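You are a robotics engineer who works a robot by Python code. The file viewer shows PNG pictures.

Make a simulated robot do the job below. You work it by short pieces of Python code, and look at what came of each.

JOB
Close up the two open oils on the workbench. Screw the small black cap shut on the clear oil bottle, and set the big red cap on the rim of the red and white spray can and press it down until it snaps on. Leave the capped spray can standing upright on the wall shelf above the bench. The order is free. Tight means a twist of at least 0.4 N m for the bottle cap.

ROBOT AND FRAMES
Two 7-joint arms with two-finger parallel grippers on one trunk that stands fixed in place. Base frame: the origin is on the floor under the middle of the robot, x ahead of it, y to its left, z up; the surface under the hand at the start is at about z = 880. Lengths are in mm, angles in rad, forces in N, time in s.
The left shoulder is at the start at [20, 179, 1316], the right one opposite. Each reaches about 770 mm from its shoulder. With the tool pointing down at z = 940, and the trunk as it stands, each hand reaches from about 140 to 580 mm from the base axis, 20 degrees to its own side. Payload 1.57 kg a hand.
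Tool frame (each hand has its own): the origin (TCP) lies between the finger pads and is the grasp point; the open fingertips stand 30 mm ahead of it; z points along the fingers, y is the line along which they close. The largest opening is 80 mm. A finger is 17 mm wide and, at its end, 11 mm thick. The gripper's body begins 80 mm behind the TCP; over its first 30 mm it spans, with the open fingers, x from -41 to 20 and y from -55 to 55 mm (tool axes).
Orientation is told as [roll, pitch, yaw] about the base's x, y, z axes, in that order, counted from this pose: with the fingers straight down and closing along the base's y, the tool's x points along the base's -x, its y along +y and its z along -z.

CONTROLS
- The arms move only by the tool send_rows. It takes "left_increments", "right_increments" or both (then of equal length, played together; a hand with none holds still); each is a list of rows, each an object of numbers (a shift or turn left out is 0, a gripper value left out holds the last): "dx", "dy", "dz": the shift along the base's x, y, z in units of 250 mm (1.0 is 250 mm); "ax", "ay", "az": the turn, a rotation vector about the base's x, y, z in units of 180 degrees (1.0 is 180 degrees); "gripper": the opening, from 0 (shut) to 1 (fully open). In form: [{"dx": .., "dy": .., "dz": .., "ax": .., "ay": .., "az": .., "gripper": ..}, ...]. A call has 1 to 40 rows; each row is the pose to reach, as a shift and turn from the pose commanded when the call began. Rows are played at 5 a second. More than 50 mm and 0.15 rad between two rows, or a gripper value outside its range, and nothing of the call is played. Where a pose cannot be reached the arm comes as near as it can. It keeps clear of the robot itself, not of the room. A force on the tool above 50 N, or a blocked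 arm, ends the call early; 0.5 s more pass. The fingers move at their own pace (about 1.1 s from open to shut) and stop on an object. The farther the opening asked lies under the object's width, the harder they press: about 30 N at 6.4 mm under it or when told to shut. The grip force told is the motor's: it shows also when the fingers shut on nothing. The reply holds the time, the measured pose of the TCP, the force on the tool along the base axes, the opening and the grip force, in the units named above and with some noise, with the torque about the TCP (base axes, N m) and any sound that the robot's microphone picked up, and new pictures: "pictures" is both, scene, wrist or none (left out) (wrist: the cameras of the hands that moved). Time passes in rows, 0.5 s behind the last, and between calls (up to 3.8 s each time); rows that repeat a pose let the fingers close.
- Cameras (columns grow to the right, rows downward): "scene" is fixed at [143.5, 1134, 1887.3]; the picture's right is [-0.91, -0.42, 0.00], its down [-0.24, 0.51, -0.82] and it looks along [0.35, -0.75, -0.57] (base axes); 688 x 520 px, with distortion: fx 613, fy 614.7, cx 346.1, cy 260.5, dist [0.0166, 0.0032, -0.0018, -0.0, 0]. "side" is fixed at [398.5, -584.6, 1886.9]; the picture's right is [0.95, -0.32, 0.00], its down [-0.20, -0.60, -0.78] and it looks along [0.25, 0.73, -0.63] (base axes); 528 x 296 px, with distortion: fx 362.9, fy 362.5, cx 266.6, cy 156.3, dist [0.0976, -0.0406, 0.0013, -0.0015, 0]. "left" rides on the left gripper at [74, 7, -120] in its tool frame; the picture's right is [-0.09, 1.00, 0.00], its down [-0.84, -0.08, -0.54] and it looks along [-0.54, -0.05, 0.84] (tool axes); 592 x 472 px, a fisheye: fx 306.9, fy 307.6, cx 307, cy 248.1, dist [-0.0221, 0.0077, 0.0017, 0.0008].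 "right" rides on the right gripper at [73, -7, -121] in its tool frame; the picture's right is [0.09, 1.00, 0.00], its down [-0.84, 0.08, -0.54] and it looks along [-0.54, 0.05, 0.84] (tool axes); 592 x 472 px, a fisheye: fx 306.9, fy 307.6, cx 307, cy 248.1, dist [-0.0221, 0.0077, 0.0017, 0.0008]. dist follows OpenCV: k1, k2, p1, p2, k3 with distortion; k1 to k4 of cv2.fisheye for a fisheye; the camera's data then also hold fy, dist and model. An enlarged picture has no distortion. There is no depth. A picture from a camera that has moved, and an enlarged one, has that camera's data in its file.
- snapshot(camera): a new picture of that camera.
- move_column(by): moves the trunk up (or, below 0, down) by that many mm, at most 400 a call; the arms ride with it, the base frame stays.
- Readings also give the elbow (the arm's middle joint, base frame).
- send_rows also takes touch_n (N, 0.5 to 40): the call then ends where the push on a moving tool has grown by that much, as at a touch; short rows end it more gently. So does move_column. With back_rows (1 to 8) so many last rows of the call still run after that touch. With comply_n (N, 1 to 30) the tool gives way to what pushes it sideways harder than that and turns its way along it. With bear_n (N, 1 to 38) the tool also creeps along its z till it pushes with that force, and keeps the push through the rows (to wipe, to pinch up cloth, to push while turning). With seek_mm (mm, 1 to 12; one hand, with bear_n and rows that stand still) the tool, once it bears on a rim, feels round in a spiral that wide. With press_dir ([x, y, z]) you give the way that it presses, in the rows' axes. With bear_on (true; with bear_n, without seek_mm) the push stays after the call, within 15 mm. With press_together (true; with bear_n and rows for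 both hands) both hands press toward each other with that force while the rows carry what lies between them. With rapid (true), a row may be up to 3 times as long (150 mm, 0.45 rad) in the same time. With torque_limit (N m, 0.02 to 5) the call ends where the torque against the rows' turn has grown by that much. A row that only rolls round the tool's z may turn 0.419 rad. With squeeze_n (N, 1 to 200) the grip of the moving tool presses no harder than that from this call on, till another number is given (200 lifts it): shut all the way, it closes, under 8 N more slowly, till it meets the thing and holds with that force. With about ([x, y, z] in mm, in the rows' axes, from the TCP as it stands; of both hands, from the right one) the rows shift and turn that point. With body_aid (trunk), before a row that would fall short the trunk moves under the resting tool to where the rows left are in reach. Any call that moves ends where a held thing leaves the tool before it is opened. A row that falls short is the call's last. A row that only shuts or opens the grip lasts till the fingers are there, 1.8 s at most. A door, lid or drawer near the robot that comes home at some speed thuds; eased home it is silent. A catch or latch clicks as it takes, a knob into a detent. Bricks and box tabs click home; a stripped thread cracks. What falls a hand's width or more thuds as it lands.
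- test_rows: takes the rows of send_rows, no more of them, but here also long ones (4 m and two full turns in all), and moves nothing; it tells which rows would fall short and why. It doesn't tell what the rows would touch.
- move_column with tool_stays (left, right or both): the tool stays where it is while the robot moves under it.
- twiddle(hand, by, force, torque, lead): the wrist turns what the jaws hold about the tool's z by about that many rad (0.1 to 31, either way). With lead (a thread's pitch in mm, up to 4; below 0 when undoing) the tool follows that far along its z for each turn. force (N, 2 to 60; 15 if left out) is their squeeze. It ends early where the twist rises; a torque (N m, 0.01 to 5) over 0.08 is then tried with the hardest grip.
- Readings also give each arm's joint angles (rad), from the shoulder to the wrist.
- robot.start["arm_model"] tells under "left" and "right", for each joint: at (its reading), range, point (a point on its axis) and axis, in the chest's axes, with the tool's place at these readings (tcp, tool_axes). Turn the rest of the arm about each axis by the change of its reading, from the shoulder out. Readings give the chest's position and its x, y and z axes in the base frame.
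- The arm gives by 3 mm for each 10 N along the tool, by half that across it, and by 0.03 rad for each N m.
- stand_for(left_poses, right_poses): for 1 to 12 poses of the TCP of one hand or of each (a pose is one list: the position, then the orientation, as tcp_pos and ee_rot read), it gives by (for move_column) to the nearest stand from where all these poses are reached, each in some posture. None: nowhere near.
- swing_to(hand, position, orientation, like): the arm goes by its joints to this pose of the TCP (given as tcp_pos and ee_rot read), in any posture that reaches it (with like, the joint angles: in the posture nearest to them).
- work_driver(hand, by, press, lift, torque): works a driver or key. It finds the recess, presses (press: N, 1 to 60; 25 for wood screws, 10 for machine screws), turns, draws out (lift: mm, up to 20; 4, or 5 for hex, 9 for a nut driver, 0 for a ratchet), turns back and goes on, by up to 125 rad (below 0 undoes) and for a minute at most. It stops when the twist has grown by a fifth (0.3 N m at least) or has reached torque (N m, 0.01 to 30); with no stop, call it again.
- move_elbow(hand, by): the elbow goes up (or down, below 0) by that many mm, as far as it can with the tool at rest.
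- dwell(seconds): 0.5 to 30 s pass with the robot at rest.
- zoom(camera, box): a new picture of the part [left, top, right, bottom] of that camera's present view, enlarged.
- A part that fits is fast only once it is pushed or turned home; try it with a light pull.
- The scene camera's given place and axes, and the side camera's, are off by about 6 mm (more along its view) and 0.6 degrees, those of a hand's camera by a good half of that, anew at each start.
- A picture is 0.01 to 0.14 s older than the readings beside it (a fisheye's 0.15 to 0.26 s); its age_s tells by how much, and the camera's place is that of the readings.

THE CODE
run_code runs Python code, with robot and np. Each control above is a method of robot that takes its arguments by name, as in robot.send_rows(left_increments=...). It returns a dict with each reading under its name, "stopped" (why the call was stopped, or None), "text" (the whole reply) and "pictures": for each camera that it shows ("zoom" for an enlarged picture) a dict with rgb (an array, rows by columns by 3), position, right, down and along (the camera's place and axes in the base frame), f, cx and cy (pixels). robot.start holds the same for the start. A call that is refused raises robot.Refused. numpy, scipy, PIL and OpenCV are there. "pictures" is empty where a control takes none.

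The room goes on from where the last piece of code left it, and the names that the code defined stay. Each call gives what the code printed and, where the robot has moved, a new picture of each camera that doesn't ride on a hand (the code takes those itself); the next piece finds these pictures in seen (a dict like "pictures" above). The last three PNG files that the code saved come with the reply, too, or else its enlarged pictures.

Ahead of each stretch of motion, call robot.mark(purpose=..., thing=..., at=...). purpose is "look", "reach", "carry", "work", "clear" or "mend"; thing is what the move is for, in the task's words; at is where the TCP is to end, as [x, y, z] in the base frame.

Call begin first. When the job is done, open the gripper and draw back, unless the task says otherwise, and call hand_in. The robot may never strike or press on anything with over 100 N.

Request:
begin()

```text
The code runs in /workdir/runs/start0.
time: 0.0
left_tcp_pos: [330.7, 313.1, 1419.9]
left_ee_rot: [0.0, 0.0, 0.001]
left_wrist_force: [0.7, 0.5, -0.1]
left_ft_torque: [0.02, -0.01, -0.04]
left_finger_gap: 79.8
left_grasp_force: 0.2
left_joint angles: [-0.195, 2.377, 0.576, 1.422, 2.351, -1.885, 0.307]
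left_elbow: [88.8, 371.2, 1525.8]
right_tcp_pos: [401.0, -10.6, 1456.8]
right_ee_rot: [0.002, -0.001, 0.0]
right_wrist_force: [0.1, -0.1, -0.1]
right_ft_torque: [0.0, 0.0, 0.02]
right_finger_gap: 79.8
right_grasp_force: 0.1
right_joint angles: [2.445, 0.01, -1.937, 0.724, -0.728, 2.011, -2.4]
right_elbow: [213.0, -155.2, 1533.1]
trunk travel left (down, up): [-369.0, 201.0]
chest position: [0.1, -0.4, 1316.0]
chest axes: [[1.0, 0.0004, 0.0], [-0.0004, 1.0, 0.0], [0.0, 0.0, 1.0]]
at 0 s; pictures: scene, side
```

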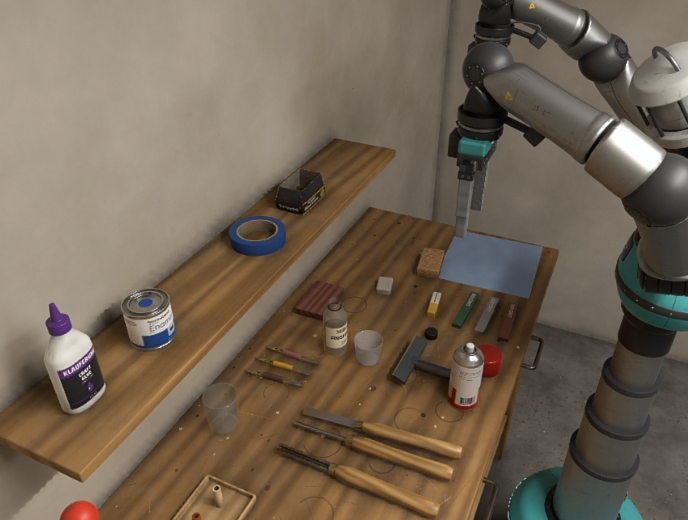

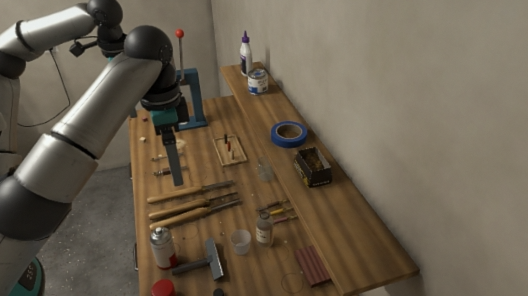

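```python
from PIL import Image
import json
print(robot.start.keys())
for k,v in robot.start['pictures'].items():
    print(k,{a:b for a,b in v.items() if a!='rgb'})
print(robot.start['arm_model'])
z1=robot.zoom(camera='scene',box=[400,300,520,420])
z2=robot.zoom(camera='scene',box=[290,270,410,390])
z3=robot.zoom(camera='side',box=[130,190,290,296])
print(z1.keys()); print({a:b for a,b in z1['pictures']['zoom'].items() if a!='rgb'}, z1['pictures']['zoom']['rgb'].shape)
```

```text
dict_keys(['stopped', 'text', 'time', 'left_tcp_pos', 'left_ee_rot', 'left_wrist_force', 'left_ft_torque', 'left_finger_gap', 'left_grasp_force', 'left_joint angles', 'left_elbow', 'right_tcp_pos', 'right_ee_rot', 'right_wrist_force', 'right_ft_torque', 'right_finger_gap', 'right_grasp_force', 'right_joint angles', 'right_elbow', 'trunk travel left (down, up)', 'chest position', 'chest axes', 'pictures', 'arm_model'])
scene {'position': array([ 143.5, 1134. , 1887.3]), 'right': array([-0.9058, -0.4237,  0.    ]), 'down': array([-0.2407,  0.5145, -0.823 ]), 'along': array([ 0.3487, -0.7455, -0.568 ]), 'f': 613.0, 'cx': 346.1, 'cy': 260.5, 'fy': 614.7, 'dist': array([ 0.0166,  0.0032, -0.0018, -0.    ,  0.    ]), 'model': 'radial', 'age_s': 0.067}
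right {'position': array([ 326.7,  -19.5, 1576.3]), 'right': array([-9.060e-02,  9.959e-01, -5.000e-04]), 'down': array([0.836 , 0.0763, 0.5435]), 'along': array([ 0.5412,  0.0488, -0.8394]), 'f': 306.9, 'cx': 307.0, 'cy': 248.1, 'fy': 307.6, 'dist': array([-0.0221,  0.0077,  0.0017,  0.0008]), 'model': 'fisheye', 'age_s': 0.192}
left {'position': array([ 255.9,  319.3, 1539.5]), 'right': array([9.070e-02, 9.958e-01, 8.000e-04]), 'down': array([ 0.8363, -0.0765,  0.543 ]), 'along': array([ 0.5408, -0.0486, -0.8398]), 'f': 306.9, 'cx': 307.0, 'cy': 248.1, 'fy': 307.6, 'dist': array([-0.0221,  0.0077,  0.0017,  0.0008]), 'model': 'fisheye', 'age_s': 0.247}
side {'position': array([ 398.5, -584.6, 1886.9]), 'right': array([ 0.9465, -0.3227,  0.    ]), 'down': array([-0.2039, -0.5981, -0.775 ]), 'along': array([ 0.2501,  0.7336, -0.6319]), 'f': 362.9, 'cx': 266.6, 'cy': 156.3, 'fy': 362.5, 'dist': array([ 0.0976, -0.0406,  0.0013, -0.0015,  0.    ]), 'model': 'radial', 'age_s': 0.106}
{'left': {'at': [-0.19478, 2.37679, 0.57596, 1.42262, 2.35183, -1.8853, 0.3077], 'range': [[-1.15192, 2.96706], [-0.40143, 2.56563], [-2.56563, 2.56563], [0.03491, 2.51327], [-2.86234, 2.86234], [-2.00713, 2.00713], [-3.00197, 3.00197]], 'point': [[20.0, 113.2, 0.0], [20.0, 179.2, 0.0], [32.2, 239.7, 61.8], [86.0, 369.7, 212.0], [164.2, 366.1, 257.6], [329.9, 313.7, 314.3], [329.9, 313.7, 259.3]], 'axis': [[0.0, -1.0, 0.0], [0.9811, 0.0, -0.1936], [-0.1397, -0.6924, -0.7079], [0.422, 0.6051, -0.6751], [-0.9066, 0.2864, -0.3099], [-0.3012, -0.9536, -0.0002], [-0.0006, 0.0, 1.0]], 'slides': [False, False, False, False, False, False, False], 'tcp': [330.0, 313.8, 104.3], 'tool_axes': [[-1.0, -0.0017, -0.0006], [-0.0017, 1.0, 0.0], [0.0006, 0.0, -1.0]]}, 'right': {'at': [2.44468, 0.01082, -1.93784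, 0.72431, -0.72833, 2.00992, -2.4007], 'range': [[-1.15192, 2.96706], [-0.40143, 2.56563], [-2.56563, 2.56563], [0.03491, 2.51327], [-2.86234, 2.86234], [-2.00713, 2.00713], [-3.00197, 3.00197]], 'point': [[20.0, -113.2, 0.0], [20.0, -179.2, 0.0], [76.1, -180.2, 67.0], [214.9, -155.9, 217.0], [278.3, -123.4, 272.8], [400.3, -11.9, 350.8], [400.4, -11.8, 295.8]], 'axis': [[0.0, -1.0, 0.0], [0.7668, 0.0, -0.6418], [0.6418, -0.0108, 0.7668], [-0.7133, 0.3588, 0.6021], [0.6673, 0.6104, 0.4268], [-0.675, 0.7378, 0.0001], [0.0013, 0.0013, -1.0]], 'slides': [False, False, False, False, False, False, False], 'tcp': [400.6, -11.6, 140.8], 'tool_axes': [[-1.0, 0.0, -0.0013], [0.0, 1.0, 0.0013], [0.0013, 0.0013, -1.0]]}}
dict_keys(['stopped', 'text', '4.31 times; it has an f, cx and cy of its own', 'pictures'])
{'position': array([ 143.5, 1134. , 1887.3]), 'right': array([-0.9058, -0.4237,  0.    ]), 'down': array([-0.2407,  0.5145, -0.823 ]), 'along': array([ 0.3487, -0.7455, -0.568 ]), 'f': 2642.5, 'cx': -146.5, 'cy': -169.9, 'age_s': 0.067} (516, 688, 3)
at 0 s; pictures: 002_zoom.png, 003_zoom.png, 004_zoom.png
```

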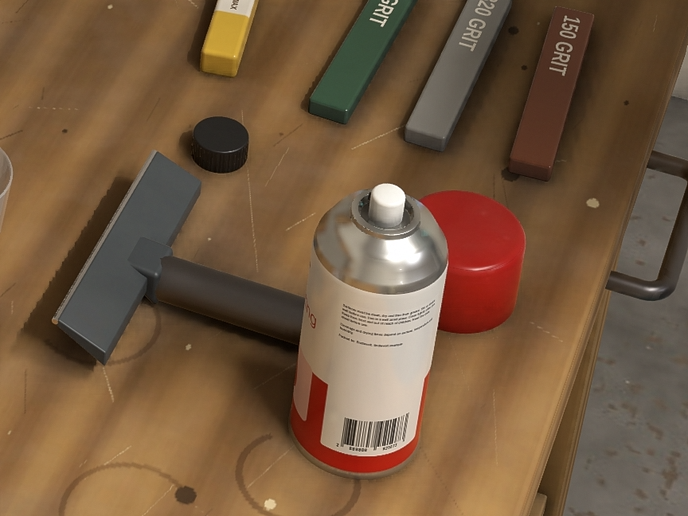

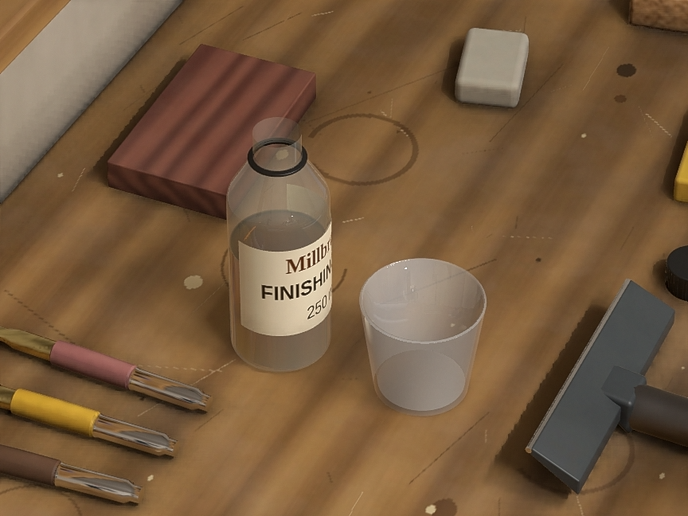

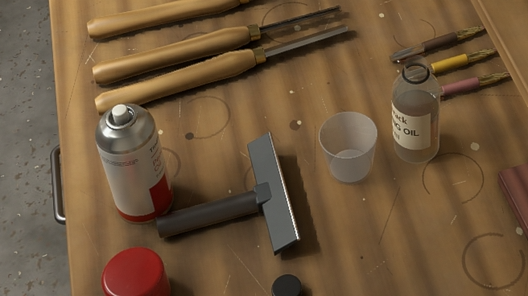

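```python
import cv2
from scipy.spatial.transform import Rotation as Rot
def ray(p,u,v):
    K=np.array([[p['f'],0,p['cx']],[0,p.get('fy',p['f']),p['cy']],[0,0,1.]])
    pt=np.array([[[u,v]]],float)
    m=p.get('model')
    if m=='fisheye': x=cv2.fisheye.undistortPoints(pt,K,np.array(p['dist'],float))[0,0]
    elif m: x=cv2.undistortPoints(pt,K,np.array(p['dist'],float))[0,0]
    else: x=np.array([(u-p['cx'])/K[0,0],(v-p['cy'])/K[1,1]])
    d=x[0]*np.array(p['right'])+x[1]*np.array(p['down'])+np.array(p['along'])
    return np.array(p['position'],float),d/np.linalg.norm(d)
def proj(p,X):
    X=np.atleast_2d(np.array(X,float))-p['position']
    c=np.stack([X@p['right'],X@p['down'],X@p['along']],1)
    K=np.array([[p['f'],0,p['cx']],[0,p.get('fy',p['f']),p['cy']],[0,0,1.]])
    m=p.get('model')
    if m=='fisheye': uv,_=cv2.fisheye.projectPoints(c[:,None,:],np.zeros(3),np.zeros(3),K,np.array(p['dist'],float))
    else: uv,_=cv2.projectPoints(c[:,None,:],np.zeros(3),np.zeros(3),K,np.array(p['dist'],float) if m else None)
    return uv[:,0,:]
def onz(p,u,v,z):
    o,d=ray(p,u,v); return o+d*(z-o[2])/d[2]
def tri(*obs):
    A=np.zeros((3,3));b=np.zeros(3);rs=[]
    for p,u,v in obs:
        o,d=ray(p,u,v);M=np.eye(3)-np.outer(d,d);A+=M;b+=M@o;rs.append((o,M))
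    X=np.linalg.solve(A,b)
    return X.round(1),[round(float(np.linalg.norm(M@(X-o))),1) for o,M in rs]
def save(p,name,s=1):
    im=Image.fromarray(np.asarray(p['rgb'] if isinstance(p,dict) else p).astype(np.uint8))
    if s!=1: im=im.resize((int(im.width*s),int(im.height*s)),Image.LANCZOS)
    im.save(name)
np.set_printoptions(suppress=True,precision=3)
S0=robot.start['pictures']
Z1=z1['pictures']['zoom'];Z2=z2['pictures']['zoom'];Z3=z3['pictures']['zoom']
print('nozzle',tri((Z1,387,191),(Z3,120,110)))
print('red cap top',tri((Z1,469,230),(Z3,132,269)))
print('black cap top',tri((Z1,220,133),(Z3,286,284)))
print('bottle ring',tri((Z2,277,158),(Z3,416,73)))
print('cup rim',tri((Z2,423,299),(Z3,348,132)))
save(S0['left'],'l.png',1.6);save(S0['right'],'r.png',1.6)
```

```text
nozzle (array([ 317.5,  182.5, 1035.6]), [7.6, 7.6])
red cap top (array([294.5,  67.2, 921.9]), [9.9, 9.9])
black cap top (array([445.1,  15.8, 893.6]), [8.1, 8.1])
bottle ring (array([ 638. ,  154.2, 1005.5]), [6.9, 6.9])
cup rim (array([553.7, 152.9, 936.5]), [7.8, 7.8])
at 0 s; pictures: l.png, r.png
```

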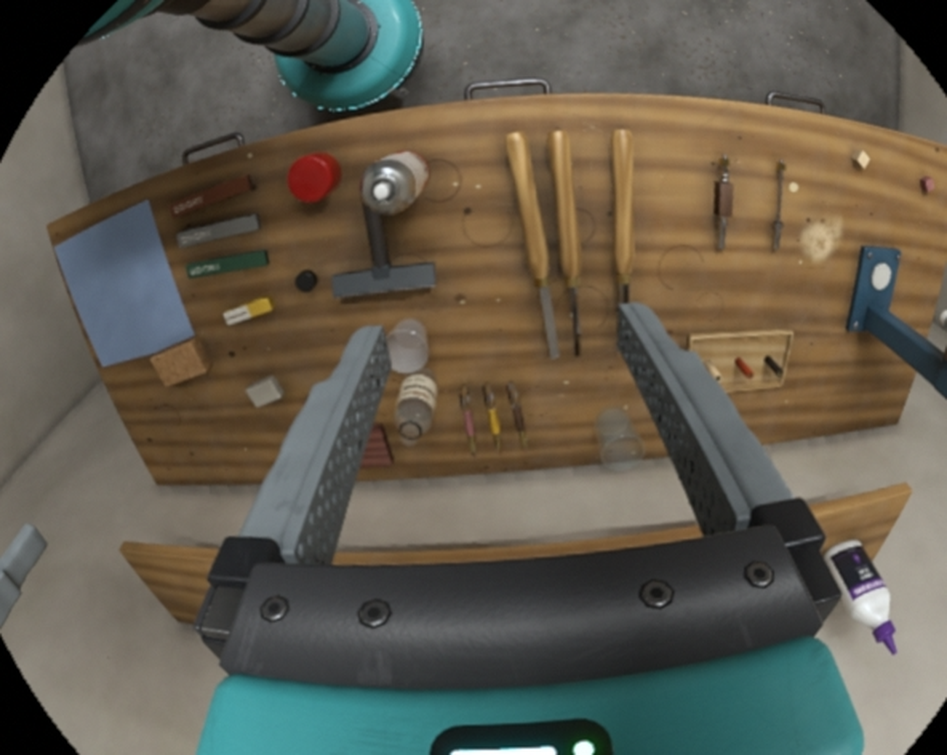

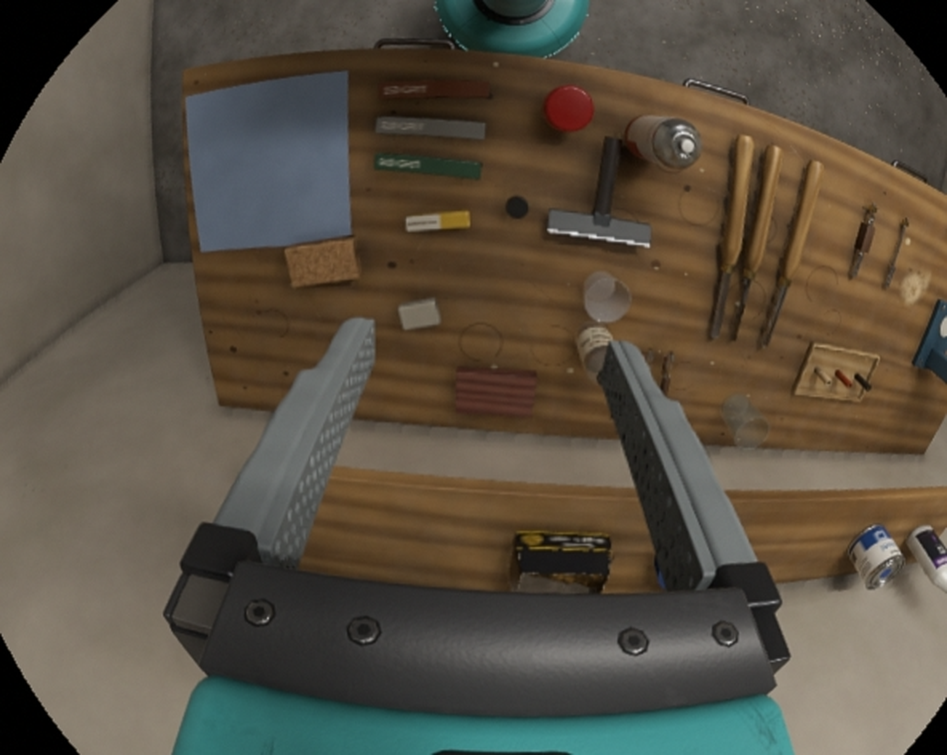

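```python
def zm(cam,box):
    return robot.zoom(camera=cam,box=[int(round(b)) for b in box])['pictures']['zoom']
L1=zm('left',[170,80,300,195])
L2=zm('left',[215,185,345,295])
R1=zm('right',[305,45,450,165])
for p in (L1,L2,R1): print({a:b for a,b in p.items() if a!='rgb'},p['rgb'].shape)
```

```text
{'position': array([ 255.9,  319.3, 1539.5]), 'right': array([0.091, 0.996, 0.001]), 'down': array([ 0.836, -0.076,  0.543]), 'along': array([ 0.541, -0.049, -0.84 ]), 'f': 1132.5, 'cx': 618.1, 'cy': 773.2, 'age_s': 0.247} (592, 592, 3)
{'position': array([ 255.9,  319.3, 1539.5]), 'right': array([0.091, 0.996, 0.001]), 'down': array([ 0.836, -0.076,  0.543]), 'along': array([ 0.541, -0.049, -0.84 ]), 'f': 1342.5, 'cx': 422.0, 'cy': 333.6, 'age_s': 0.247} (592, 592, 3)
{'position': array([ 326.7,  -19.5, 1576.3]), 'right': array([-0.091,  0.996, -0.001]), 'down': array([0.836, 0.076, 0.543]), 'along': array([ 0.541,  0.049, -0.839]), 'f': 952.6, 'cx': 7.0, 'cy': 842.3, 'age_s': 0.192} (592, 592, 3)
at 0 s; pictures: 005_zoom.png, 006_zoom.png, 007_zoom.png
```

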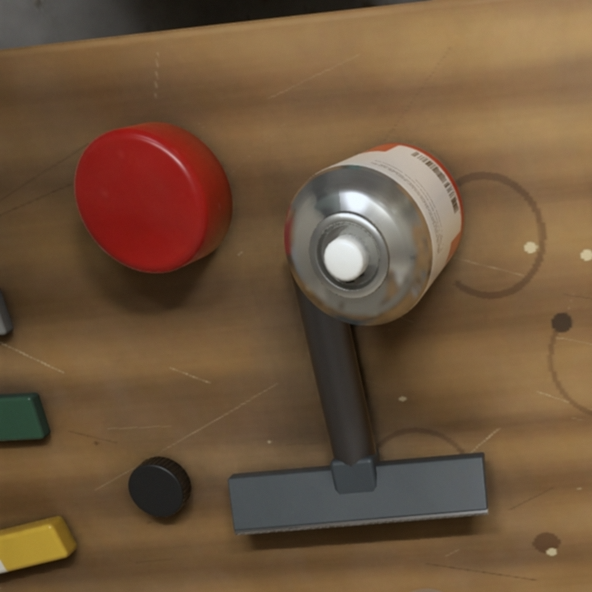

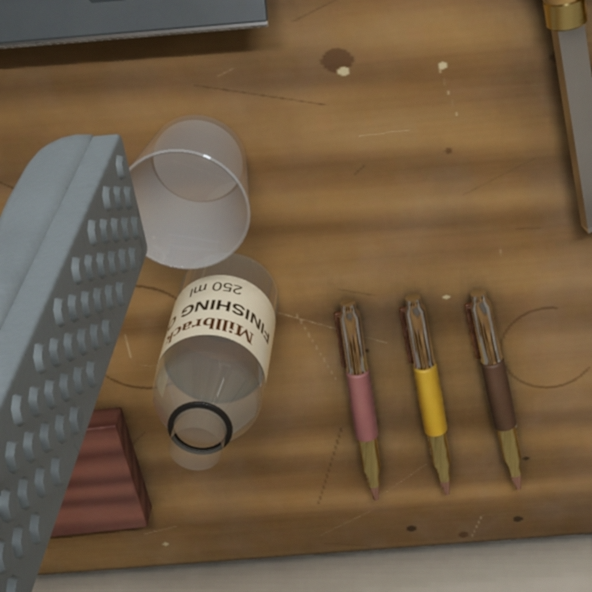

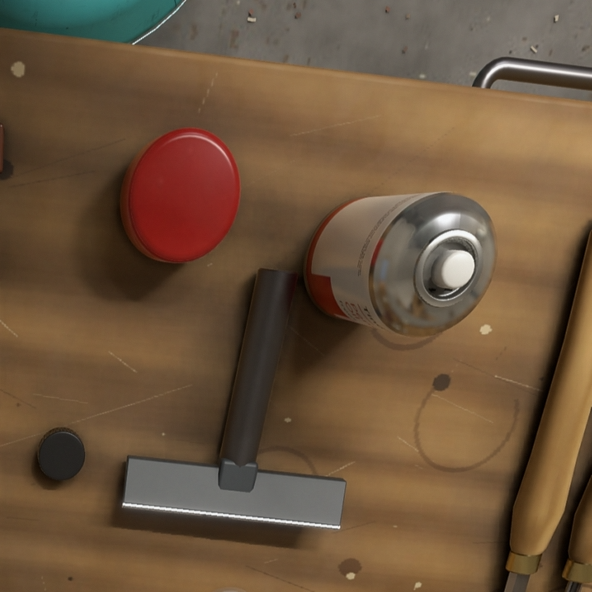

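```python
Z4=zm('scene',[100,180,340,360])
Z5=zm('side',[200,20,440,200])
R2=zm('right',[220,100,400,280])
```

```text
at 0 s; pictures: 008_zoom.png, 009_zoom.png, 010_zoom.png
```

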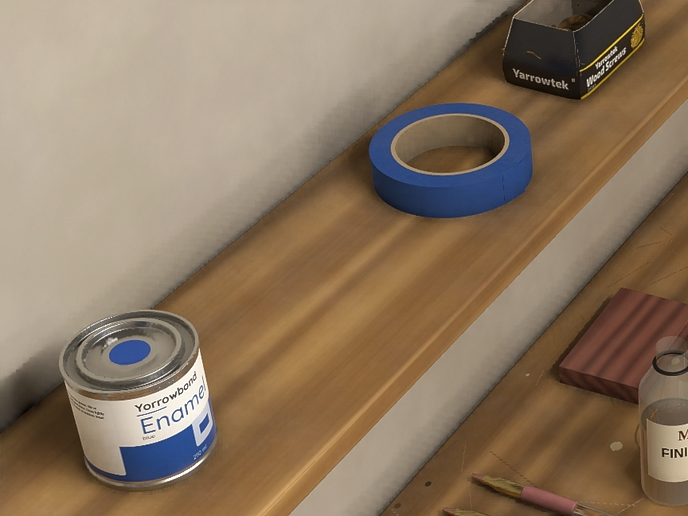

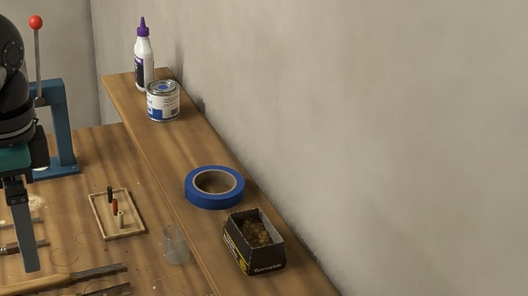

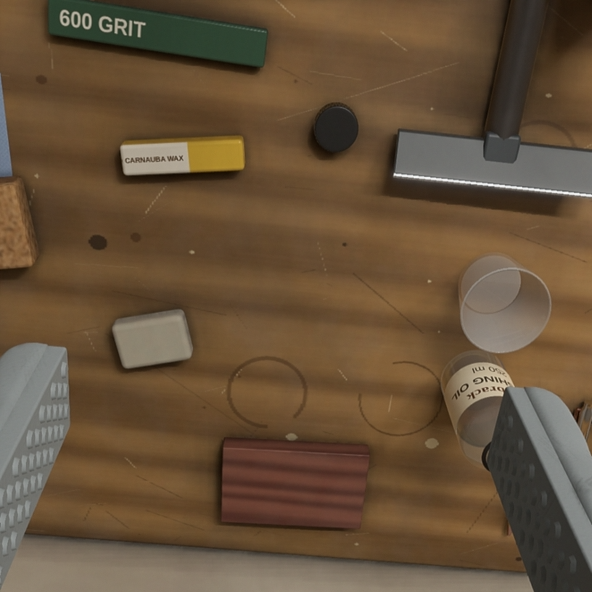

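```python
Z6=zm('scene',[290,120,470,290])
Z7=zm('scene',[0,290,290,510])
Z8=zm('side',[240,180,440,296])
```

```text
at 0 s; pictures: 011_zoom.png, 012_zoom.png, 013_zoom.png
```

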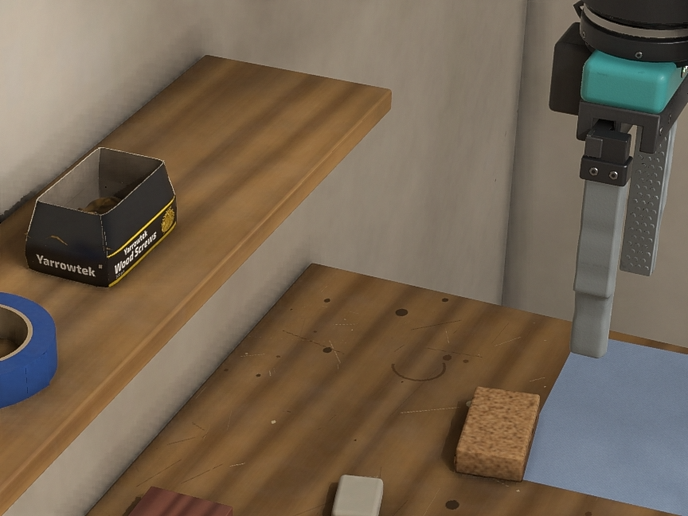

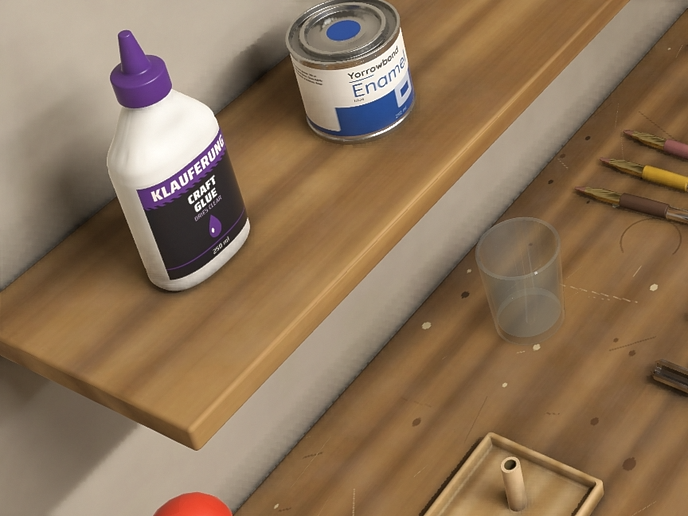

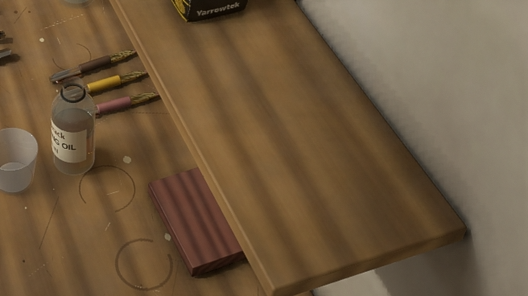

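```python
from scipy.optimize import least_squares
Z9=zm('side',[130,140,230,196])
cams={'scene':[Z1,Z2,Z4,Z6,Z7,S0['scene']],'side':[Z3,Z5,Z8,Z9,S0['side']],'left':[L1,L2,S0['left']],'right':[R1,R2,S0['right']]}
for k,v in cams.items():
    for p in v: p['cam']=k
SL=S0['left'];SR=S0['right']
pts={
'A':(1,[(L1,531,247),(R1,486,329),(Z1,270,504)]),
'B':(1,[(L1,561,322),(R1,441,382),(Z1,185,494),(Z3,189,136)]),
'C':(1,[(L1,402,399),(R1,287,420),(R2,548.5,95.5)]),
'D':(1,[(L1,551,551),(L2,343,71),(R1,351,576),(Z2,431,509),(Z3,299,122)]),
'E':(1,[(L2,442,66),(R1,418,585),(Z3,304,89)]),
'F':(1,[(L1,269,441),(R1,163,434),(Z1,211,237),(R2,431,108)]),
'G':(1,[(R1,18,69),(Z1,593,203)]),
'H':(1,[(R2,431.5,443),(Z2,193,282),(Z8,127,160),(Z3,474.5,146),(Z4,616,446)]),
'I':(1,[(R2,97.5,242),(Z2,626,70),(Z6,451.5,505)]),
'J':(1,[(R2,192,252),(Z2,583.5,135.5)]),
'K':(1,[(L2,446,297),(Z2,150,478)]),
'M':(1,[(R2,291,437),(Z8,168,237)]),
'N':(1,[(R2,344,244),(Z2,538,259.5)]),
'nozzle':(0,[(L1,343,260),(R1,458,268),(Z1,387,193),(Z3,119.5,109)]),
'redtop':(0,[(L1,143,200),(R1,185,195),(Z1,469,230),(Z3,132,270)]),
'blacktop':(0,[(L1,156,491),(R1,61,454),(R2,336,128),(Z1,220,133),(Z3,286,285)]),
'ring':(0,[(L2,200,427),(Z2,277,158),(Z3,416,73),(Z8,73,93)]),
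'cuprim':(0,[(R2,506,309),(Z2,423,299),(Z3,348,132)]),
'enamel':(0,[(Z4,129,352),(Z5,164,87),(Z7,343,30),(SR,880/1.6,572/1.6)]),
'tape':(0,[(Z4,450,144),(Z5,214.5,182)]),
'shelfFR':(0,[(Z6,390,91),(Z8,272,291),(SL,121/1.6,548/1.6)]),
'shelfBR':(0,[(Z6,207,55),(Z8,467,229)]),
'shelfFL':(0,[(Z7,192,427),(Z5,102,76),(SL,911/1.6,490/1.6)]),
'gluetip':(0,[(Z7,125,33),(Z5,142,17),(SL,893/1.6,652/1.6)]),
}
fixed=[(Z6,586,355,[330.7,364,1390]),(Z6,636,272,[330.7,273.2,1390])]
names=['scene','side','left','right']
def corr(p,c):
    # c: rotation (camera axes), translation (camera axes)
    q=dict(p);A=np.stack([p['right'],p['down'],p['along']],1)
    B=A@Rot.from_rotvec(c[:3]).as_matrix()
    q['right'],q['down'],q['along']=B[:,0],B[:,1],B[:,2];q['position']=p['position']+A@c[3:]
    return q
X0=np.array([tri(*o)[0] for _,o in pts.values()])
def res(x):
    C={n:x[6*i:6*i+6] for i,n in enumerate(names)};zt=x[24];X=x[25:].reshape(-1,3);r=[]
    for n in names:
        s=1 if n in('scene','side') else .55
        r+=list(C[n][:3]/(np.radians(.45)*s))+list(C[n][3:]/(np.array([4.5,4.5,7])*s))
    r.append((zt-880)/5)
    for (fl,o),P in zip(pts.values(),X):
        if fl:r.append((P[2]-zt)/.2)
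        for p,u,v in o: r+=list((proj(corr(p,C[p['cam']]),P)[0]-[u,v])/(1 if fl else 2))
    for p,u,v,P in fixed: r+=list((proj(corr(p,C[p['cam']]),P)[0]-[u,v])/4)
    return np.array(r)
sol=least_squares(res,np.r_[np.zeros(24),880,X0.ravel()],x_scale='jac')
C={n:sol.x[6*i:6*i+6] for i,n in enumerate(names)}
for n in names: print(n,np.degrees(C[n][:3]),C[n][3:])
print('table',sol.x[24],'cost',sol.cost)
P3=dict(zip(pts,sol.x[25:].reshape(-1,3)))
for k,P in P3.items(): print(k,P.round(1),[tuple((proj(corr(p,C[p['cam']]),P)[0]-[u,v]).round(1).tolist()) for p,u,v in pts[k][1]])
print([proj(corr(p,C[p['cam']]),P)[0]-[u,v] for p,u,v,P in fixed])
print(proj(corr(Z9,C['side']),[[401,-61.5,1426.8],[401,29.3,1426.8]]))
```

```text
scene [ 0.776 -0.488  0.278] [-4.86  14.219  3.434]
side [ 0.423 -0.521 -0.434] [ 5.42  -2.348 -0.712]
left [-0.206 -0.695  0.361] [-1.25   5.427 -1.775]
right [-0.624 -0.352 -0.903] [ 0.888 -5.922 -0.453]
table 884.4829694731794 cost 613.6717370257832
A [349.2 264.2 885.5] [(11.9, 0.6), (-21.1, -11.6), (-4.5, 6.8)]
B [387.8 267.3 884.1] [(-2.8, 0.4), (6.1, 2.5), (2.6, -2.5), (2.5, -1.9)]
C [419.9 170.8 884.4] [(-3.5, 0.3), (2.5, 0.9), (1.6, 0.6)]
D [519.5 245.2 884.4] [(-0.3, -0.4), (-0.9, -1.3), (2.6, 2.5), (0.8, -1.3), (1.9, -0.9)]
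E [523.1 296.  884.3] [(-2.0, 0.8), (1.9, 5.4), (-9.3, 1.5)]
F [436.5  89.2 884.4] [(-1.6, 1.3), (1.2, -0.2), (0.6, -0.7), (1.7, 0.2)]
G [254.8 -28.  884.3] [(2.5, -1.0), (-0.4, -4.0)]
H [711.9 141.4 884.5] [(-0.1, 0.8), (0.8, 1.0), (1.0, -0.5), (1.5, 0.3), (0.6, 0.7)]
I [ 559.2 -153.2  884.5] [(-0.7, -0.9), (-0.8, 0.5), (-0.1, 0.0)]
J [559.6 -79.  884.5] [(-0.4, -0.6), (-0.6, 0.3)]
K [661.9 286.6 884.4] [(0.6, -1.5), (-0.7, -1.6)]
M [718.1  16.2 884.5] [(-0.0, -0.5), (0.5, -0.3)]
N [541.7  39.9 884.4] [(0.6, 0.7), (0.6, -0.4)]
nozzle [ 324.5  192.4 1038.7] [(-4.2, 0.3), (3.2, 3.6), (2.2, 3.3), (2.0, 0.2)]
redtop [303.9  72.4 924.4] [(-3.3, 3.2), (3.6, -1.9), (-0.9, 2.0), (0.3, 1.9)]
blacktop [454.3  21.5 899.2] [(0.2, 0.6), (0.8, 1.3), (0.6, 0.4), (2.4, 0.2), (1.0, 1.6)]
ring [ 645.   164.9 1014.3] [(0.4, -2.2), (-0.4, -1.4), (1.1, -0.4), (1.3, -0.8)]
cuprim [560.6 161.7 943.5] [(0.8, 3.1), (1.9, 0.8), (0.3, 1.4)]
enamel [ 759.2  589.9 1286.9] [(0.3, 0.2), (0.6, 1.6), (0.0, 0.3), (1.8, 3.4)]
tape [ 758.1  272.6 1245.7] [(0.0, 0.0), (0.1, -0.1)]
shelfFR [ 670.8 -255.1 1221.1] [(0.3, -0.0), (0.2, -0.1), (0.5, -0.2)]
shelfBR [ 846.6 -256.5 1223.7] [(-0.4, -0.3), (-0.4, 0.3)]
shelfFL [ 669.6  835.9 1218.1] [(-0.1, -0.2), (0.9, 0.9), (1.4, -0.8)]
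gluetip [ 756.1  740.5 1392.4] [(0.1, -0.3), (1.2, 1.1), (1.6, -0.4)]
[array([-0.847,  0.773]), array([-1.012,  1.452])]
[[245.521 226.219]
 [215.067  73.882]]
at 0 s; pictures: 014_zoom.png
```

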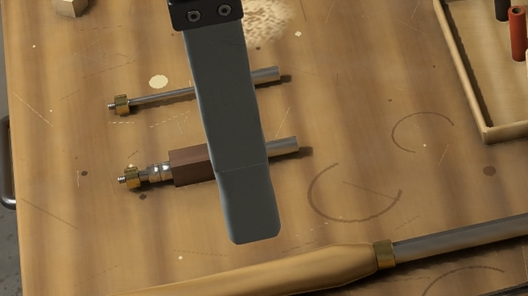

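```python
pts['A']=(1,[(L1,531,247),(Z1,270,504)])
pts['A2']=(1,[(L1,587,255),(R1,486,329)])
fixed.append((Z9,257,241,[401,-61.5,1426.8]))
X0=np.array([tri(*o)[0] for _,o in pts.values()])
sol=least_squares(res,np.r_[np.zeros(24),880,X0.ravel()],x_scale='jac',loss='soft_l1',f_scale=2)
C={n:sol.x[6*i:6*i+6] for i,n in enumerate(names)}
for n in names: print(n,np.degrees(C[n][:3]),C[n][3:])
print('table',sol.x[24],'cost',sol.cost)
P3=dict(zip(pts,sol.x[25:].reshape(-1,3)))
for k,P in P3.items(): print(k,P.round(1),[tuple((proj(corr(p,C[p['cam']]),P)[0]-[u,v]).round(1).tolist()) for p,u,v in pts[k][1]])
print([proj(corr(p,C[p['cam']]),P)[0]-[u,v] for p,u,v,P in fixed])
```

```text
scene [ 0.241 -0.481  0.14 ] [-5.608  6.711 -3.236]
side [ 0.313 -0.285 -0.17 ] [-2.025 -6.841  4.097]
left [-0.    -0.072  0.199] [-1.879  2.733 -0.76 ]
right [ 0.015  0.063 -0.176] [ 1.308 -0.919 -0.908]
table 881.8101795775762 cost 38.69536227401522
A [345.2 263.3 881.8] [(-0.1, 0.0), (-0.0, 0.1)]
B [384.6 274.7 881.8] [(0.0, 0.5), (-0.0, -0.3), (0.7, 0.1), (1.1, -0.8)]
C [417.2 179.3 881.8] [(0.3, 0.0), (0.1, -0.0), (-0.5, -0.2)]
D [516.5 252.5 881.8] [(0.3, 0.3), (-0.2, -0.5), (-0.4, -0.5), (-0.3, -0.0), (0.6, -0.4)]
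E [519.2 304.1 881.8] [(0.3, 0.5), (-0.2, 0.6), (-11.6, 1.8)]
F [433.4  97.1 881.9] [(-0.3, -0.1), (-0.6, -0.6), (-1.1, 0.9), (-0.0, -0.1)]
G [250.1 -19.8 881.8] [(0.4, -0.0), (0.1, -0.6)]
H [709.3 148.5 881.8] [(0.1, 0.1), (0.2, -0.0), (0.1, -0.7), (0.5, -0.0), (0.2, 0.0)]
I [ 555.2 -145.2  881.8] [(0.4, 0.4), (0.1, -0.0), (0.5, -0.4)]
J [555.8 -71.3 881.8] [(0.1, -0.1), (-0.0, -0.1)]
K [658.4 294.2 881.8] [(-0.1, -0.6), (-0.4, -0.3)]
M [715.   22.6 881.8] [(-0.2, 0.0), (-0.1, -0.2)]
N [538.4  47.4 881.8] [(0.2, 0.2), (0.2, -0.2)]
nozzle [ 322.   199.1 1040.7] [(-0.6, 0.8), (0.4, 0.0), (0.9, 0.8), (0.6, -0.4)]
redtop [300.8  80.5 925.5] [(-1.6, 0.4), (1.5, -1.0), (-2.4, 0.5), (-0.6, 1.1)]
blacktop [451.1  29.5 897.8] [(-0.1, -0.8), (0.6, 1.7), (0.4, 0.8), (1.4, -0.0), (0.4, 1.1)]
ring [ 642.3  171.9 1011.8] [(-0.3, -0.8), (-0.5, -0.3), (-0.1, -0.1), (0.2, -0.5)]
cuprim [558.1 168.9 942.1] [(0.5, 1.4), (0.5, 0.2), (-0.4, 1.1)]
enamel [ 760.2  593.4 1286. ] [(0.1, -0.1), (0.7, 1.6), (-0.1, -0.0), (2.1, 0.4)]
tape [ 757.   277.8 1244.3] [(-0.0, -0.0), (-0.1, 0.1)]
shelfFR [ 668.5 -247.4 1217.4] [(0.5, 0.5), (0.5, -0.4), (-0.6, -0.0)]
shelfBR [ 845.1 -249.7 1218.9] [(-0.6, -0.5), (-0.5, 0.5)]
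shelfFL [ 669.4  841.2 1218.4] [(0.1, 0.2), (-0.3, 0.3), (0.0, 1.4)]
gluetip [ 756.2  744.9 1393.5] [(0.2, 0.4), (0.3, 0.0), (0.3, 1.8)]
A2 [351.9 292.8 881.8] [(0.3, -0.0), (-0.3, -0.1)]
[array([-1.608, -0.014]), array([-1.68 ,  0.158]), array([-1.46 , -2.306])]
at 0 s; pictures: none, as the robot has not moved
```

```python
def cc(p,cam=None):
    return corr(p,C[cam or p['cam']])
def circ(c,r,n=72):
    t=np.linspace(0,2*np.pi,n);return np.array(c,float)+np.stack([r*np.cos(t),r*np.sin(t),0*t],1)
def overlay(p,circles,s=2,crop=None,col=(0,255,0)):
    im=cv2.resize(np.ascontiguousarray(p['rgb']).astype(np.uint8),None,fx=s,fy=s,interpolation=cv2.INTER_CUBIC)
    for c,r in circles:
        uv=(proj(p,circ(c,r))+.5)*s-.5
        for a in uv[::2]: cv2.circle(im,(int(round(a[0])),int(round(a[1]))),1,col,-1)
    if crop: im=im[int(crop[1]*s):int(crop[3]*s),int(crop[0]*s):int(crop[2]*s)]
    return im
def hcat(ims):
    H=max(i.shape[0] for i in ims)
    return np.concatenate([np.pad(i,((0,H-i.shape[0]),(0,4),(0,0))) for i in ims],1)
cs=[([322,199.1,881.8],33),([322,199.1,1005],33),([322,199.1,1025],16.5),([322,199.1,1040.7],8),([300.8,80.5,925.5],33),([300.8,80.5,881.8],33),([451.1,29.5,897.8],16.5),([451.1,29.5,881.8],16.5)]
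save(hcat([overlay(cc(Z1),cs,2,[170,100,550,500]),overlay(cc(L1),cs,2,[60,110,480,530])]),'a.png')
cb=[([642.3,171.9,881.8],28),([642.3,171.9,985],28),([642.3,171.9,1011.8],15.5),([642.3,171.9,1027],13),([558.1,168.9,942.1],33),([558.1,168.9,881.8],26)]
save(hcat([overlay(cc(Z2),cb,2,[200,90,500,430]),overlay(cc(L2),cb,2,[110,100,300,490]),overlay(cc(Z3),cb,3,[310,50,460,200])]),'b.png')
```

```text
at 0 s; pictures: a.png, b.png
```

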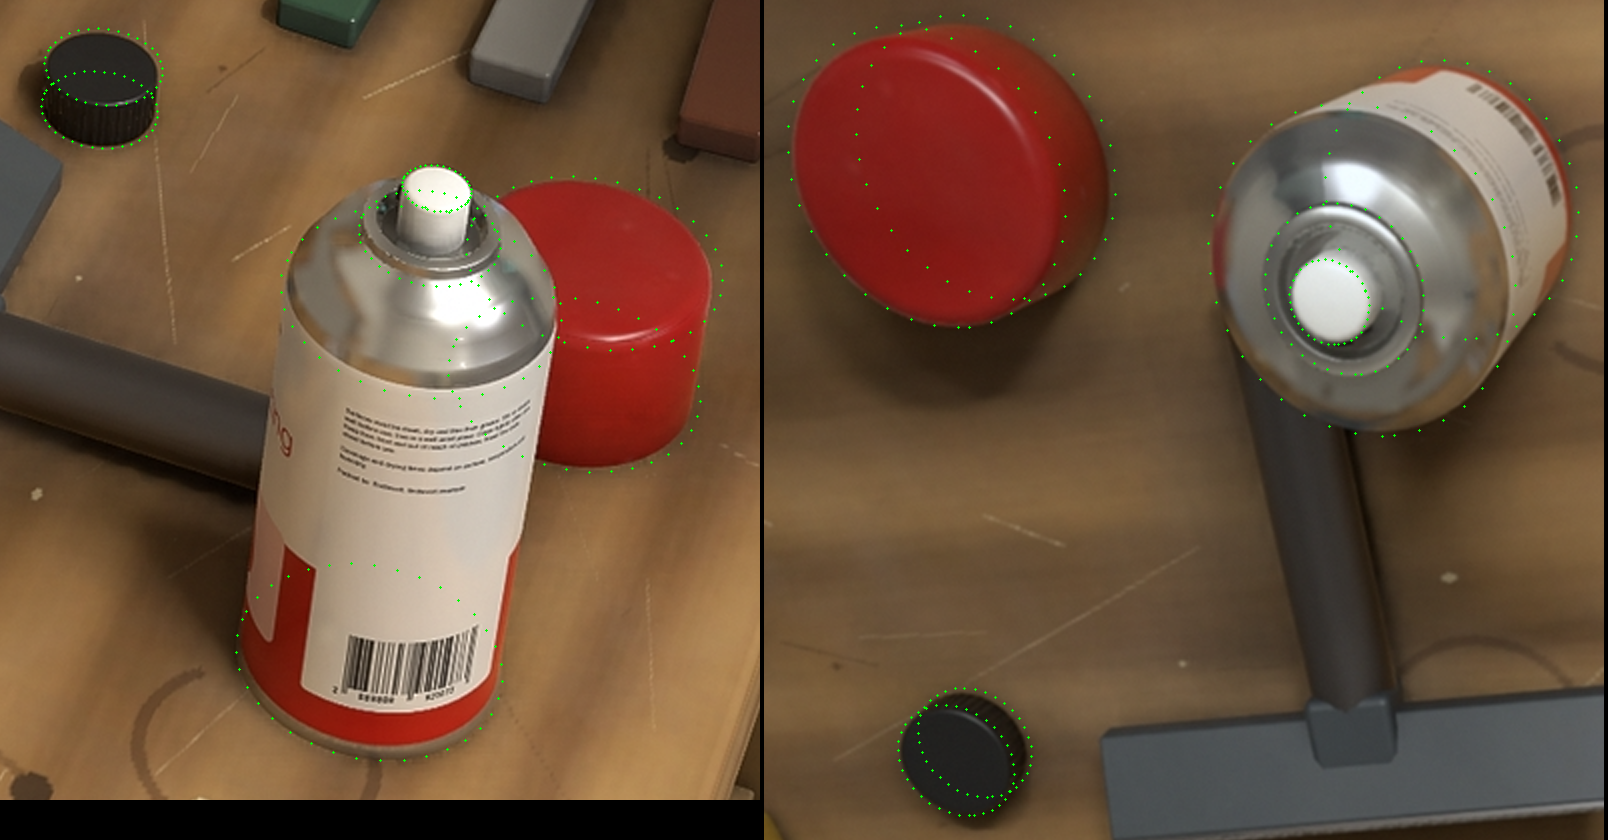

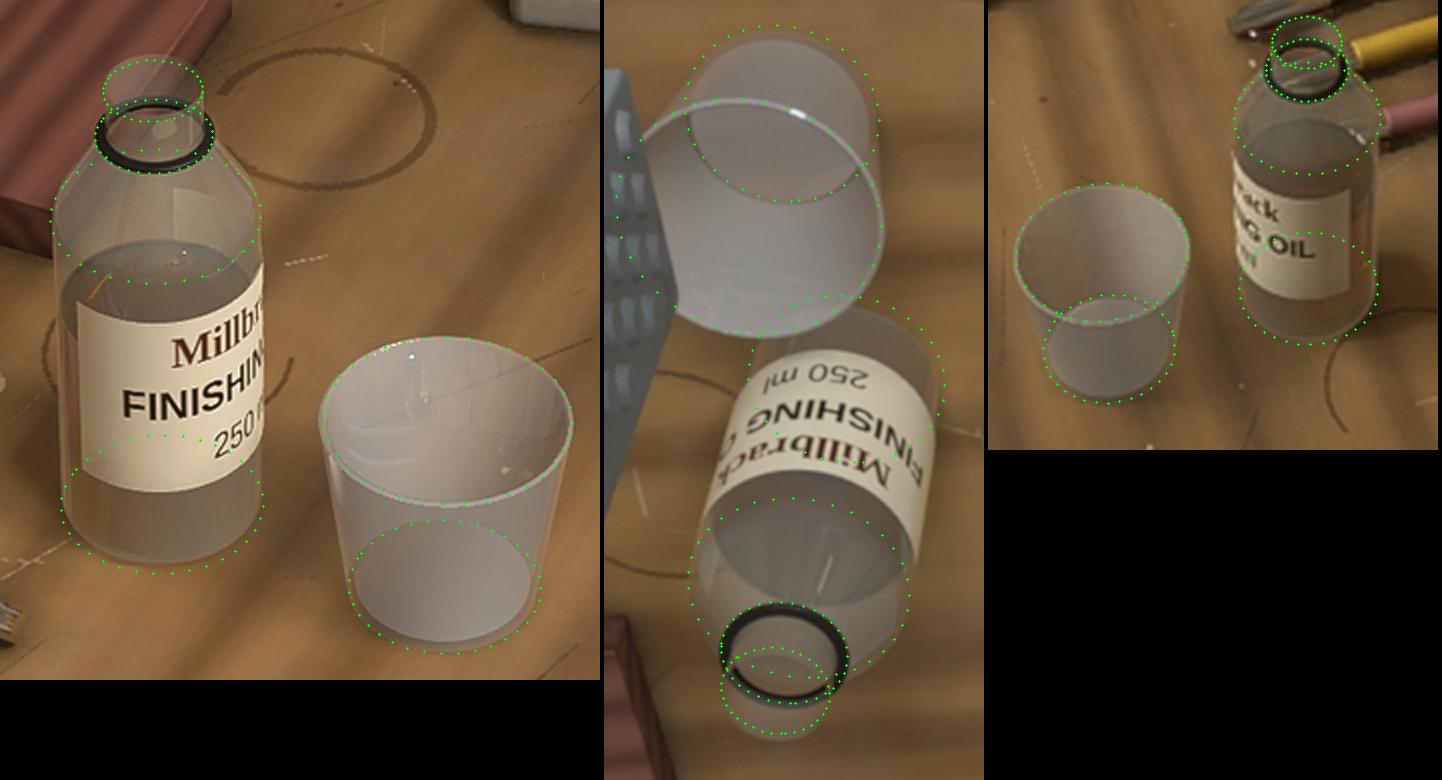

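```python
from scipy.spatial.transform import Slerp
R0=np.diag([-1.,1,-1])
def Rtool(rpy): return Rot.from_euler('xyz',rpy).as_matrix()@R0
def side(yaw,pitch): # tool points along yaw, pitch degrees below level, camera underneath
    return [0,-np.radians(90-pitch),np.radians(yaw)]
print(Rtool(side(-45,15)))
AM=robot.start['arm_model']
def fk(h,q,chest=(0,0,1316)):
    m=AM[h];R=np.eye(3);t=np.zeros(3);P=[]
    for a,p,ax,qq in zip(m['at'],m['point'],m['axis'],q):
        p=np.array(p);P.append(R@p+t)
        Rj=Rot.from_rotvec(np.array(ax)/np.linalg.norm(ax)*(qq-a)).as_matrix()
        t=R@(p-Rj@p)+t;R=R@Rj
    return R@np.array(m['tcp'])+t+chest,R@np.array(m['tool_axes']).T,np.array(P)+chest
def ik(h,pos,rpy,q0,chest=(0,0,1316)):
    rg=np.array(AM[h]['range']);Rt=Rtool(rpy);q0=np.clip(q0,rg[:,0]+.011,rg[:,1]-.011)
    def f(q):
        p,R,_=fk(h,q,chest);return np.r_[p-pos,200*Rot.from_matrix(R@Rt.T).as_rotvec(),1.0*(q-q0)]
    s=least_squares(f,q0,bounds=(rg[:,0]+.01,rg[:,1]-.01));return s.x,np.linalg.norm(s.fun[:6])
def simpath(h,q,poses,n=8):
    for a,b in zip(poses[:-1],poses[1:]):
        sl=Slerp([0,1],Rot.from_euler('xyz',[a[1],b[1]]))
        for t in np.linspace(0,1,n+1)[1:]:
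            q,e=ik(h,np.array(a[0])*(1-t)+np.array(b[0])*t,sl(t).as_euler('xyz'),q)
        P=fk(h,q)[2];print(b[0],'err',round(e,1),q.round(2),'elbow',P[3].round(),'wrist',P[5].round())
    return q
st=robot.start
for yaw,pit in[(-45,15),(-60,18)]:
    print(yaw,pit)
    simpath('left',np.array(st['left_joint angles']),[(st['left_tcp_pos'],st['left_ee_rot']),([322,199,968],side(yaw,pit)),([560,350,1330],side(10,pit)),([728,405,1305],side(17,pit)),([600,360,1305],side(17,pit)),([642,172,965],side(-10,30)),([480,20,965],side(-40,30))])
simpath('right',np.array(st['right_joint angles']),[(st['right_tcp_pos'],st['right_ee_rot']),([301,80,918],[0,0,0]),([322,199,1040],[0,0,0]),([451,30,914],[0,0,0]),([480,20,1045],[0,0,0])])
print(robot.stand_for(left_poses=[[322,199,968]+side(-45,15),[728,405,1305]+side(17,15),[642,172,965]+side(-10,30),[480,20,965]+side(-40,30)],right_poses=[[301,80,918,0,0,0],[322,199,1040,0,0,0],[451,30,914,0,0,0],[480,20,1045,0,0,0]]))
# bench edge, other things
for nm,p,u,v,z in [('edge',L1,300,20,881),('edge',R1,300,66,881),('sq handle end',R1,280,270,903),('sq head',R1,127,457,900),('sq head',R1,340,527,910),('wax',R2,243,153,895),('green',R2,265,48,892),('chisel',SL,515/1.6,135/1.6,900),('chisel',SL,553/1.6,357/1.6,890),('tape',Z4,369,150,1244),('tape',Z4,532,140,1244),('enamel',Z4,60,360,1286),('pen',L2,348,302,888),('block',R2,368,447,900)]:
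    print(nm,onz(cc(p),u,v,z).round())
```

```text
[[-0.183  0.707  0.683]
 [ 0.183  0.707 -0.683]
 [-0.966  0.    -0.259]]
-45 15
[322, 199, 968] err 0.0 [-0.47  0.3   0.35  1.9   1.7  -1.01 -1.45] elbow [ -81.  275. 1059.] wrist [ 179.  342. 1022.]
[560, 350, 1330] err 0.0 [ 0.79  0.44  0.14  1.9   0.28 -1.41  0.09] elbow [ 225.  306. 1150.] wrist [ 360.  315. 1384.]
[728, 405, 1305] err 0.0 [ 1.28  0.34 -0.01  0.75  0.08 -0.73  0.04] elbow [ 291.  276. 1263.] wrist [ 534.  346. 1359.]
[600, 360, 1305] err 0.0 [ 0.81  0.36  0.08  1.73  0.08 -1.27  0.15] elbow [ 236.  285. 1150.] wrist [ 406.  301. 1359.]
[642, 172, 965] err 0.0 [ 0.55  0.18 -0.21  1.1   0.37 -0.57 -0.13] elbow [ 194.  225. 1085.] wrist [ 463.  203. 1070.]
[480, 20, 965] err 0.0 [ 0.2   0.31 -0.47  1.73  0.63 -0.74 -0.29] elbow [ 100.  257. 1045.] wrist [ 341.  137. 1070.]
-60 18
[322, 199, 968] err 0.0 [-0.34  0.45  0.3   1.78  1.75 -1.23 -1.48] elbow [ -40.  312. 1062.] wrist [ 222.  372. 1033.]
[560, 350, 1330] err 0.0 [ 0.81  0.55  0.05  1.87  0.35 -1.44  0.19] elbow [ 220.  332. 1166.] wrist [ 363.  315. 1395.]
[728, 405, 1305] err 0.0 [ 1.33  0.38 -0.14  0.69  0.15 -0.77  0.09] elbow [ 291.  283. 1278.] wrist [ 537.  347. 1370.]
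[600, 360, 1305] err 0.0 [ 0.85  0.47 -0.02  1.71  0.15 -1.32  0.26] elbow [ 233.  310. 1165.] wrist [ 409.  302. 1370.]
[642, 172, 965] err 0.0 [ 0.57  0.24 -0.33  1.1   0.38 -0.55 -0.  ] elbow [ 196.  240. 1090.] wrist [ 463.  203. 1070.]
[480, 20, 965] err 0.0 [ 0.25  0.4  -0.58  1.73  0.61 -0.67 -0.15] elbow [ 111.  279. 1057.] wrist [ 341.  137. 1070.]
[301, 80, 918] err 0.0 [ 1.75 -0.28 -2.48  1.63 -1.35  0.62 -1.44] elbow [ 295.  -83. 1343.] wrist [ 301.   80. 1128.]
[322, 199, 1040] err 0.0 [ 1.78 -0.39 -2.06  1.24 -1.17  1.12 -1.65] elbow [ 277.  -45. 1357.] wrist [ 322.  199. 1250.]
[451, 30, 914] err 0.0 [ 1.48 -0.04 -2.24  1.02 -1.27  0.96 -2.14] elbow [ 307. -145. 1272.] wrist [ 451.   30. 1124.]
[480, 20, 1045] err 0.0 [ 1.74  0.04 -2.13  1.12 -1.15  1.17 -2.2 ] elbow [ 310. -168. 1350.] wrist [ 480.   20. 1255.]
{'stopped': None, 'text': 'by: None', 'by': None, 'pictures': {}}
edge [235. 165. 881.]
edge [234. 140. 881.]
sq handle end [332. 148. 903.]
sq head [447.  73. 900.]
sq head [477. 225. 910.]
wax [474. -36. 895.]
green [404. -26. 892.]
chisel [285. 346. 900.]
chisel [615. 378. 890.]
tape [ 804.  308. 1244.]
tape [ 708.  249. 1244.]
enamel [ 790.  615. 1286.]
pen [653. 238. 888.]
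block [708.  90. 900.]
at 0 s; pictures: scene, side
```

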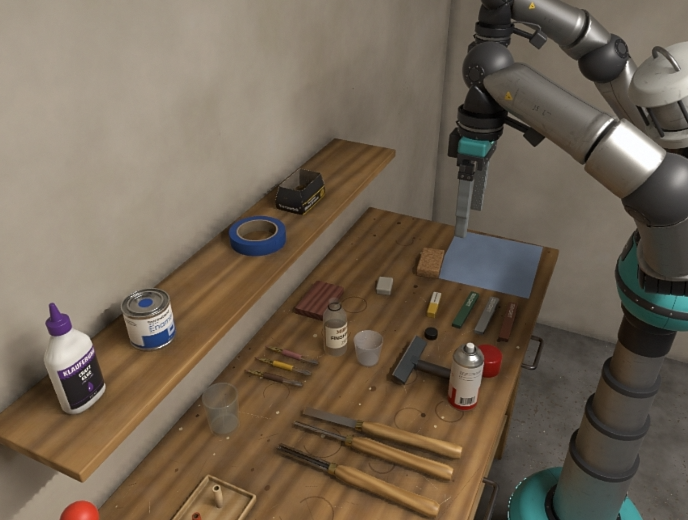

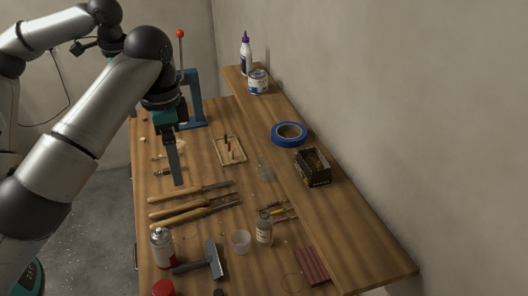

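```python
for p in [[322,199,968]+side(-45,15),[322,199,968]+side(-60,18),[728,405,1305]+side(17,15),[718,390,1305]+side(17,15),[718,390,1305]+side(17,8),[642,172,965]+side(-10,30),[480,20,965]+side(-40,30)]:
    print('L',np.round(p,2),robot.stand_for(left_poses=[p])['text'])
for p in [[301,80,918,0,0,0],[322,199,1040,0,0,0],[451,30,914,0,0,0],[480,20,1045,0,0,0]]:
    print('R',p,robot.stand_for(right_poses=[p])['text'])
```

```text
L [322.   199.   968.     0.    -1.31  -0.79] by: 0.0
L [322.   199.   968.     0.    -1.26  -1.05] by: 0.0
L [ 728.    405.   1305.      0.     -1.31    0.3 ] by: None
L [ 718.    390.   1305.      0.     -1.31    0.3 ] by: 0.0
L [ 718.    390.   1305.      0.     -1.43    0.3 ] by: 0.0
L [642.   172.   965.     0.    -1.05  -0.17] by: -200.0
L [480.    20.   965.     0.    -1.05  -0.7 ] by: 0.0
R [301, 80, 918, 0, 0, 0] by: 0.0
R [322, 199, 1040, 0, 0, 0] by: 0.0
R [451, 30, 914, 0, 0, 0] by: -200.0
R [480, 20, 1045, 0, 0, 0] by: 0.0
at 0 s; pictures: scene, side
```

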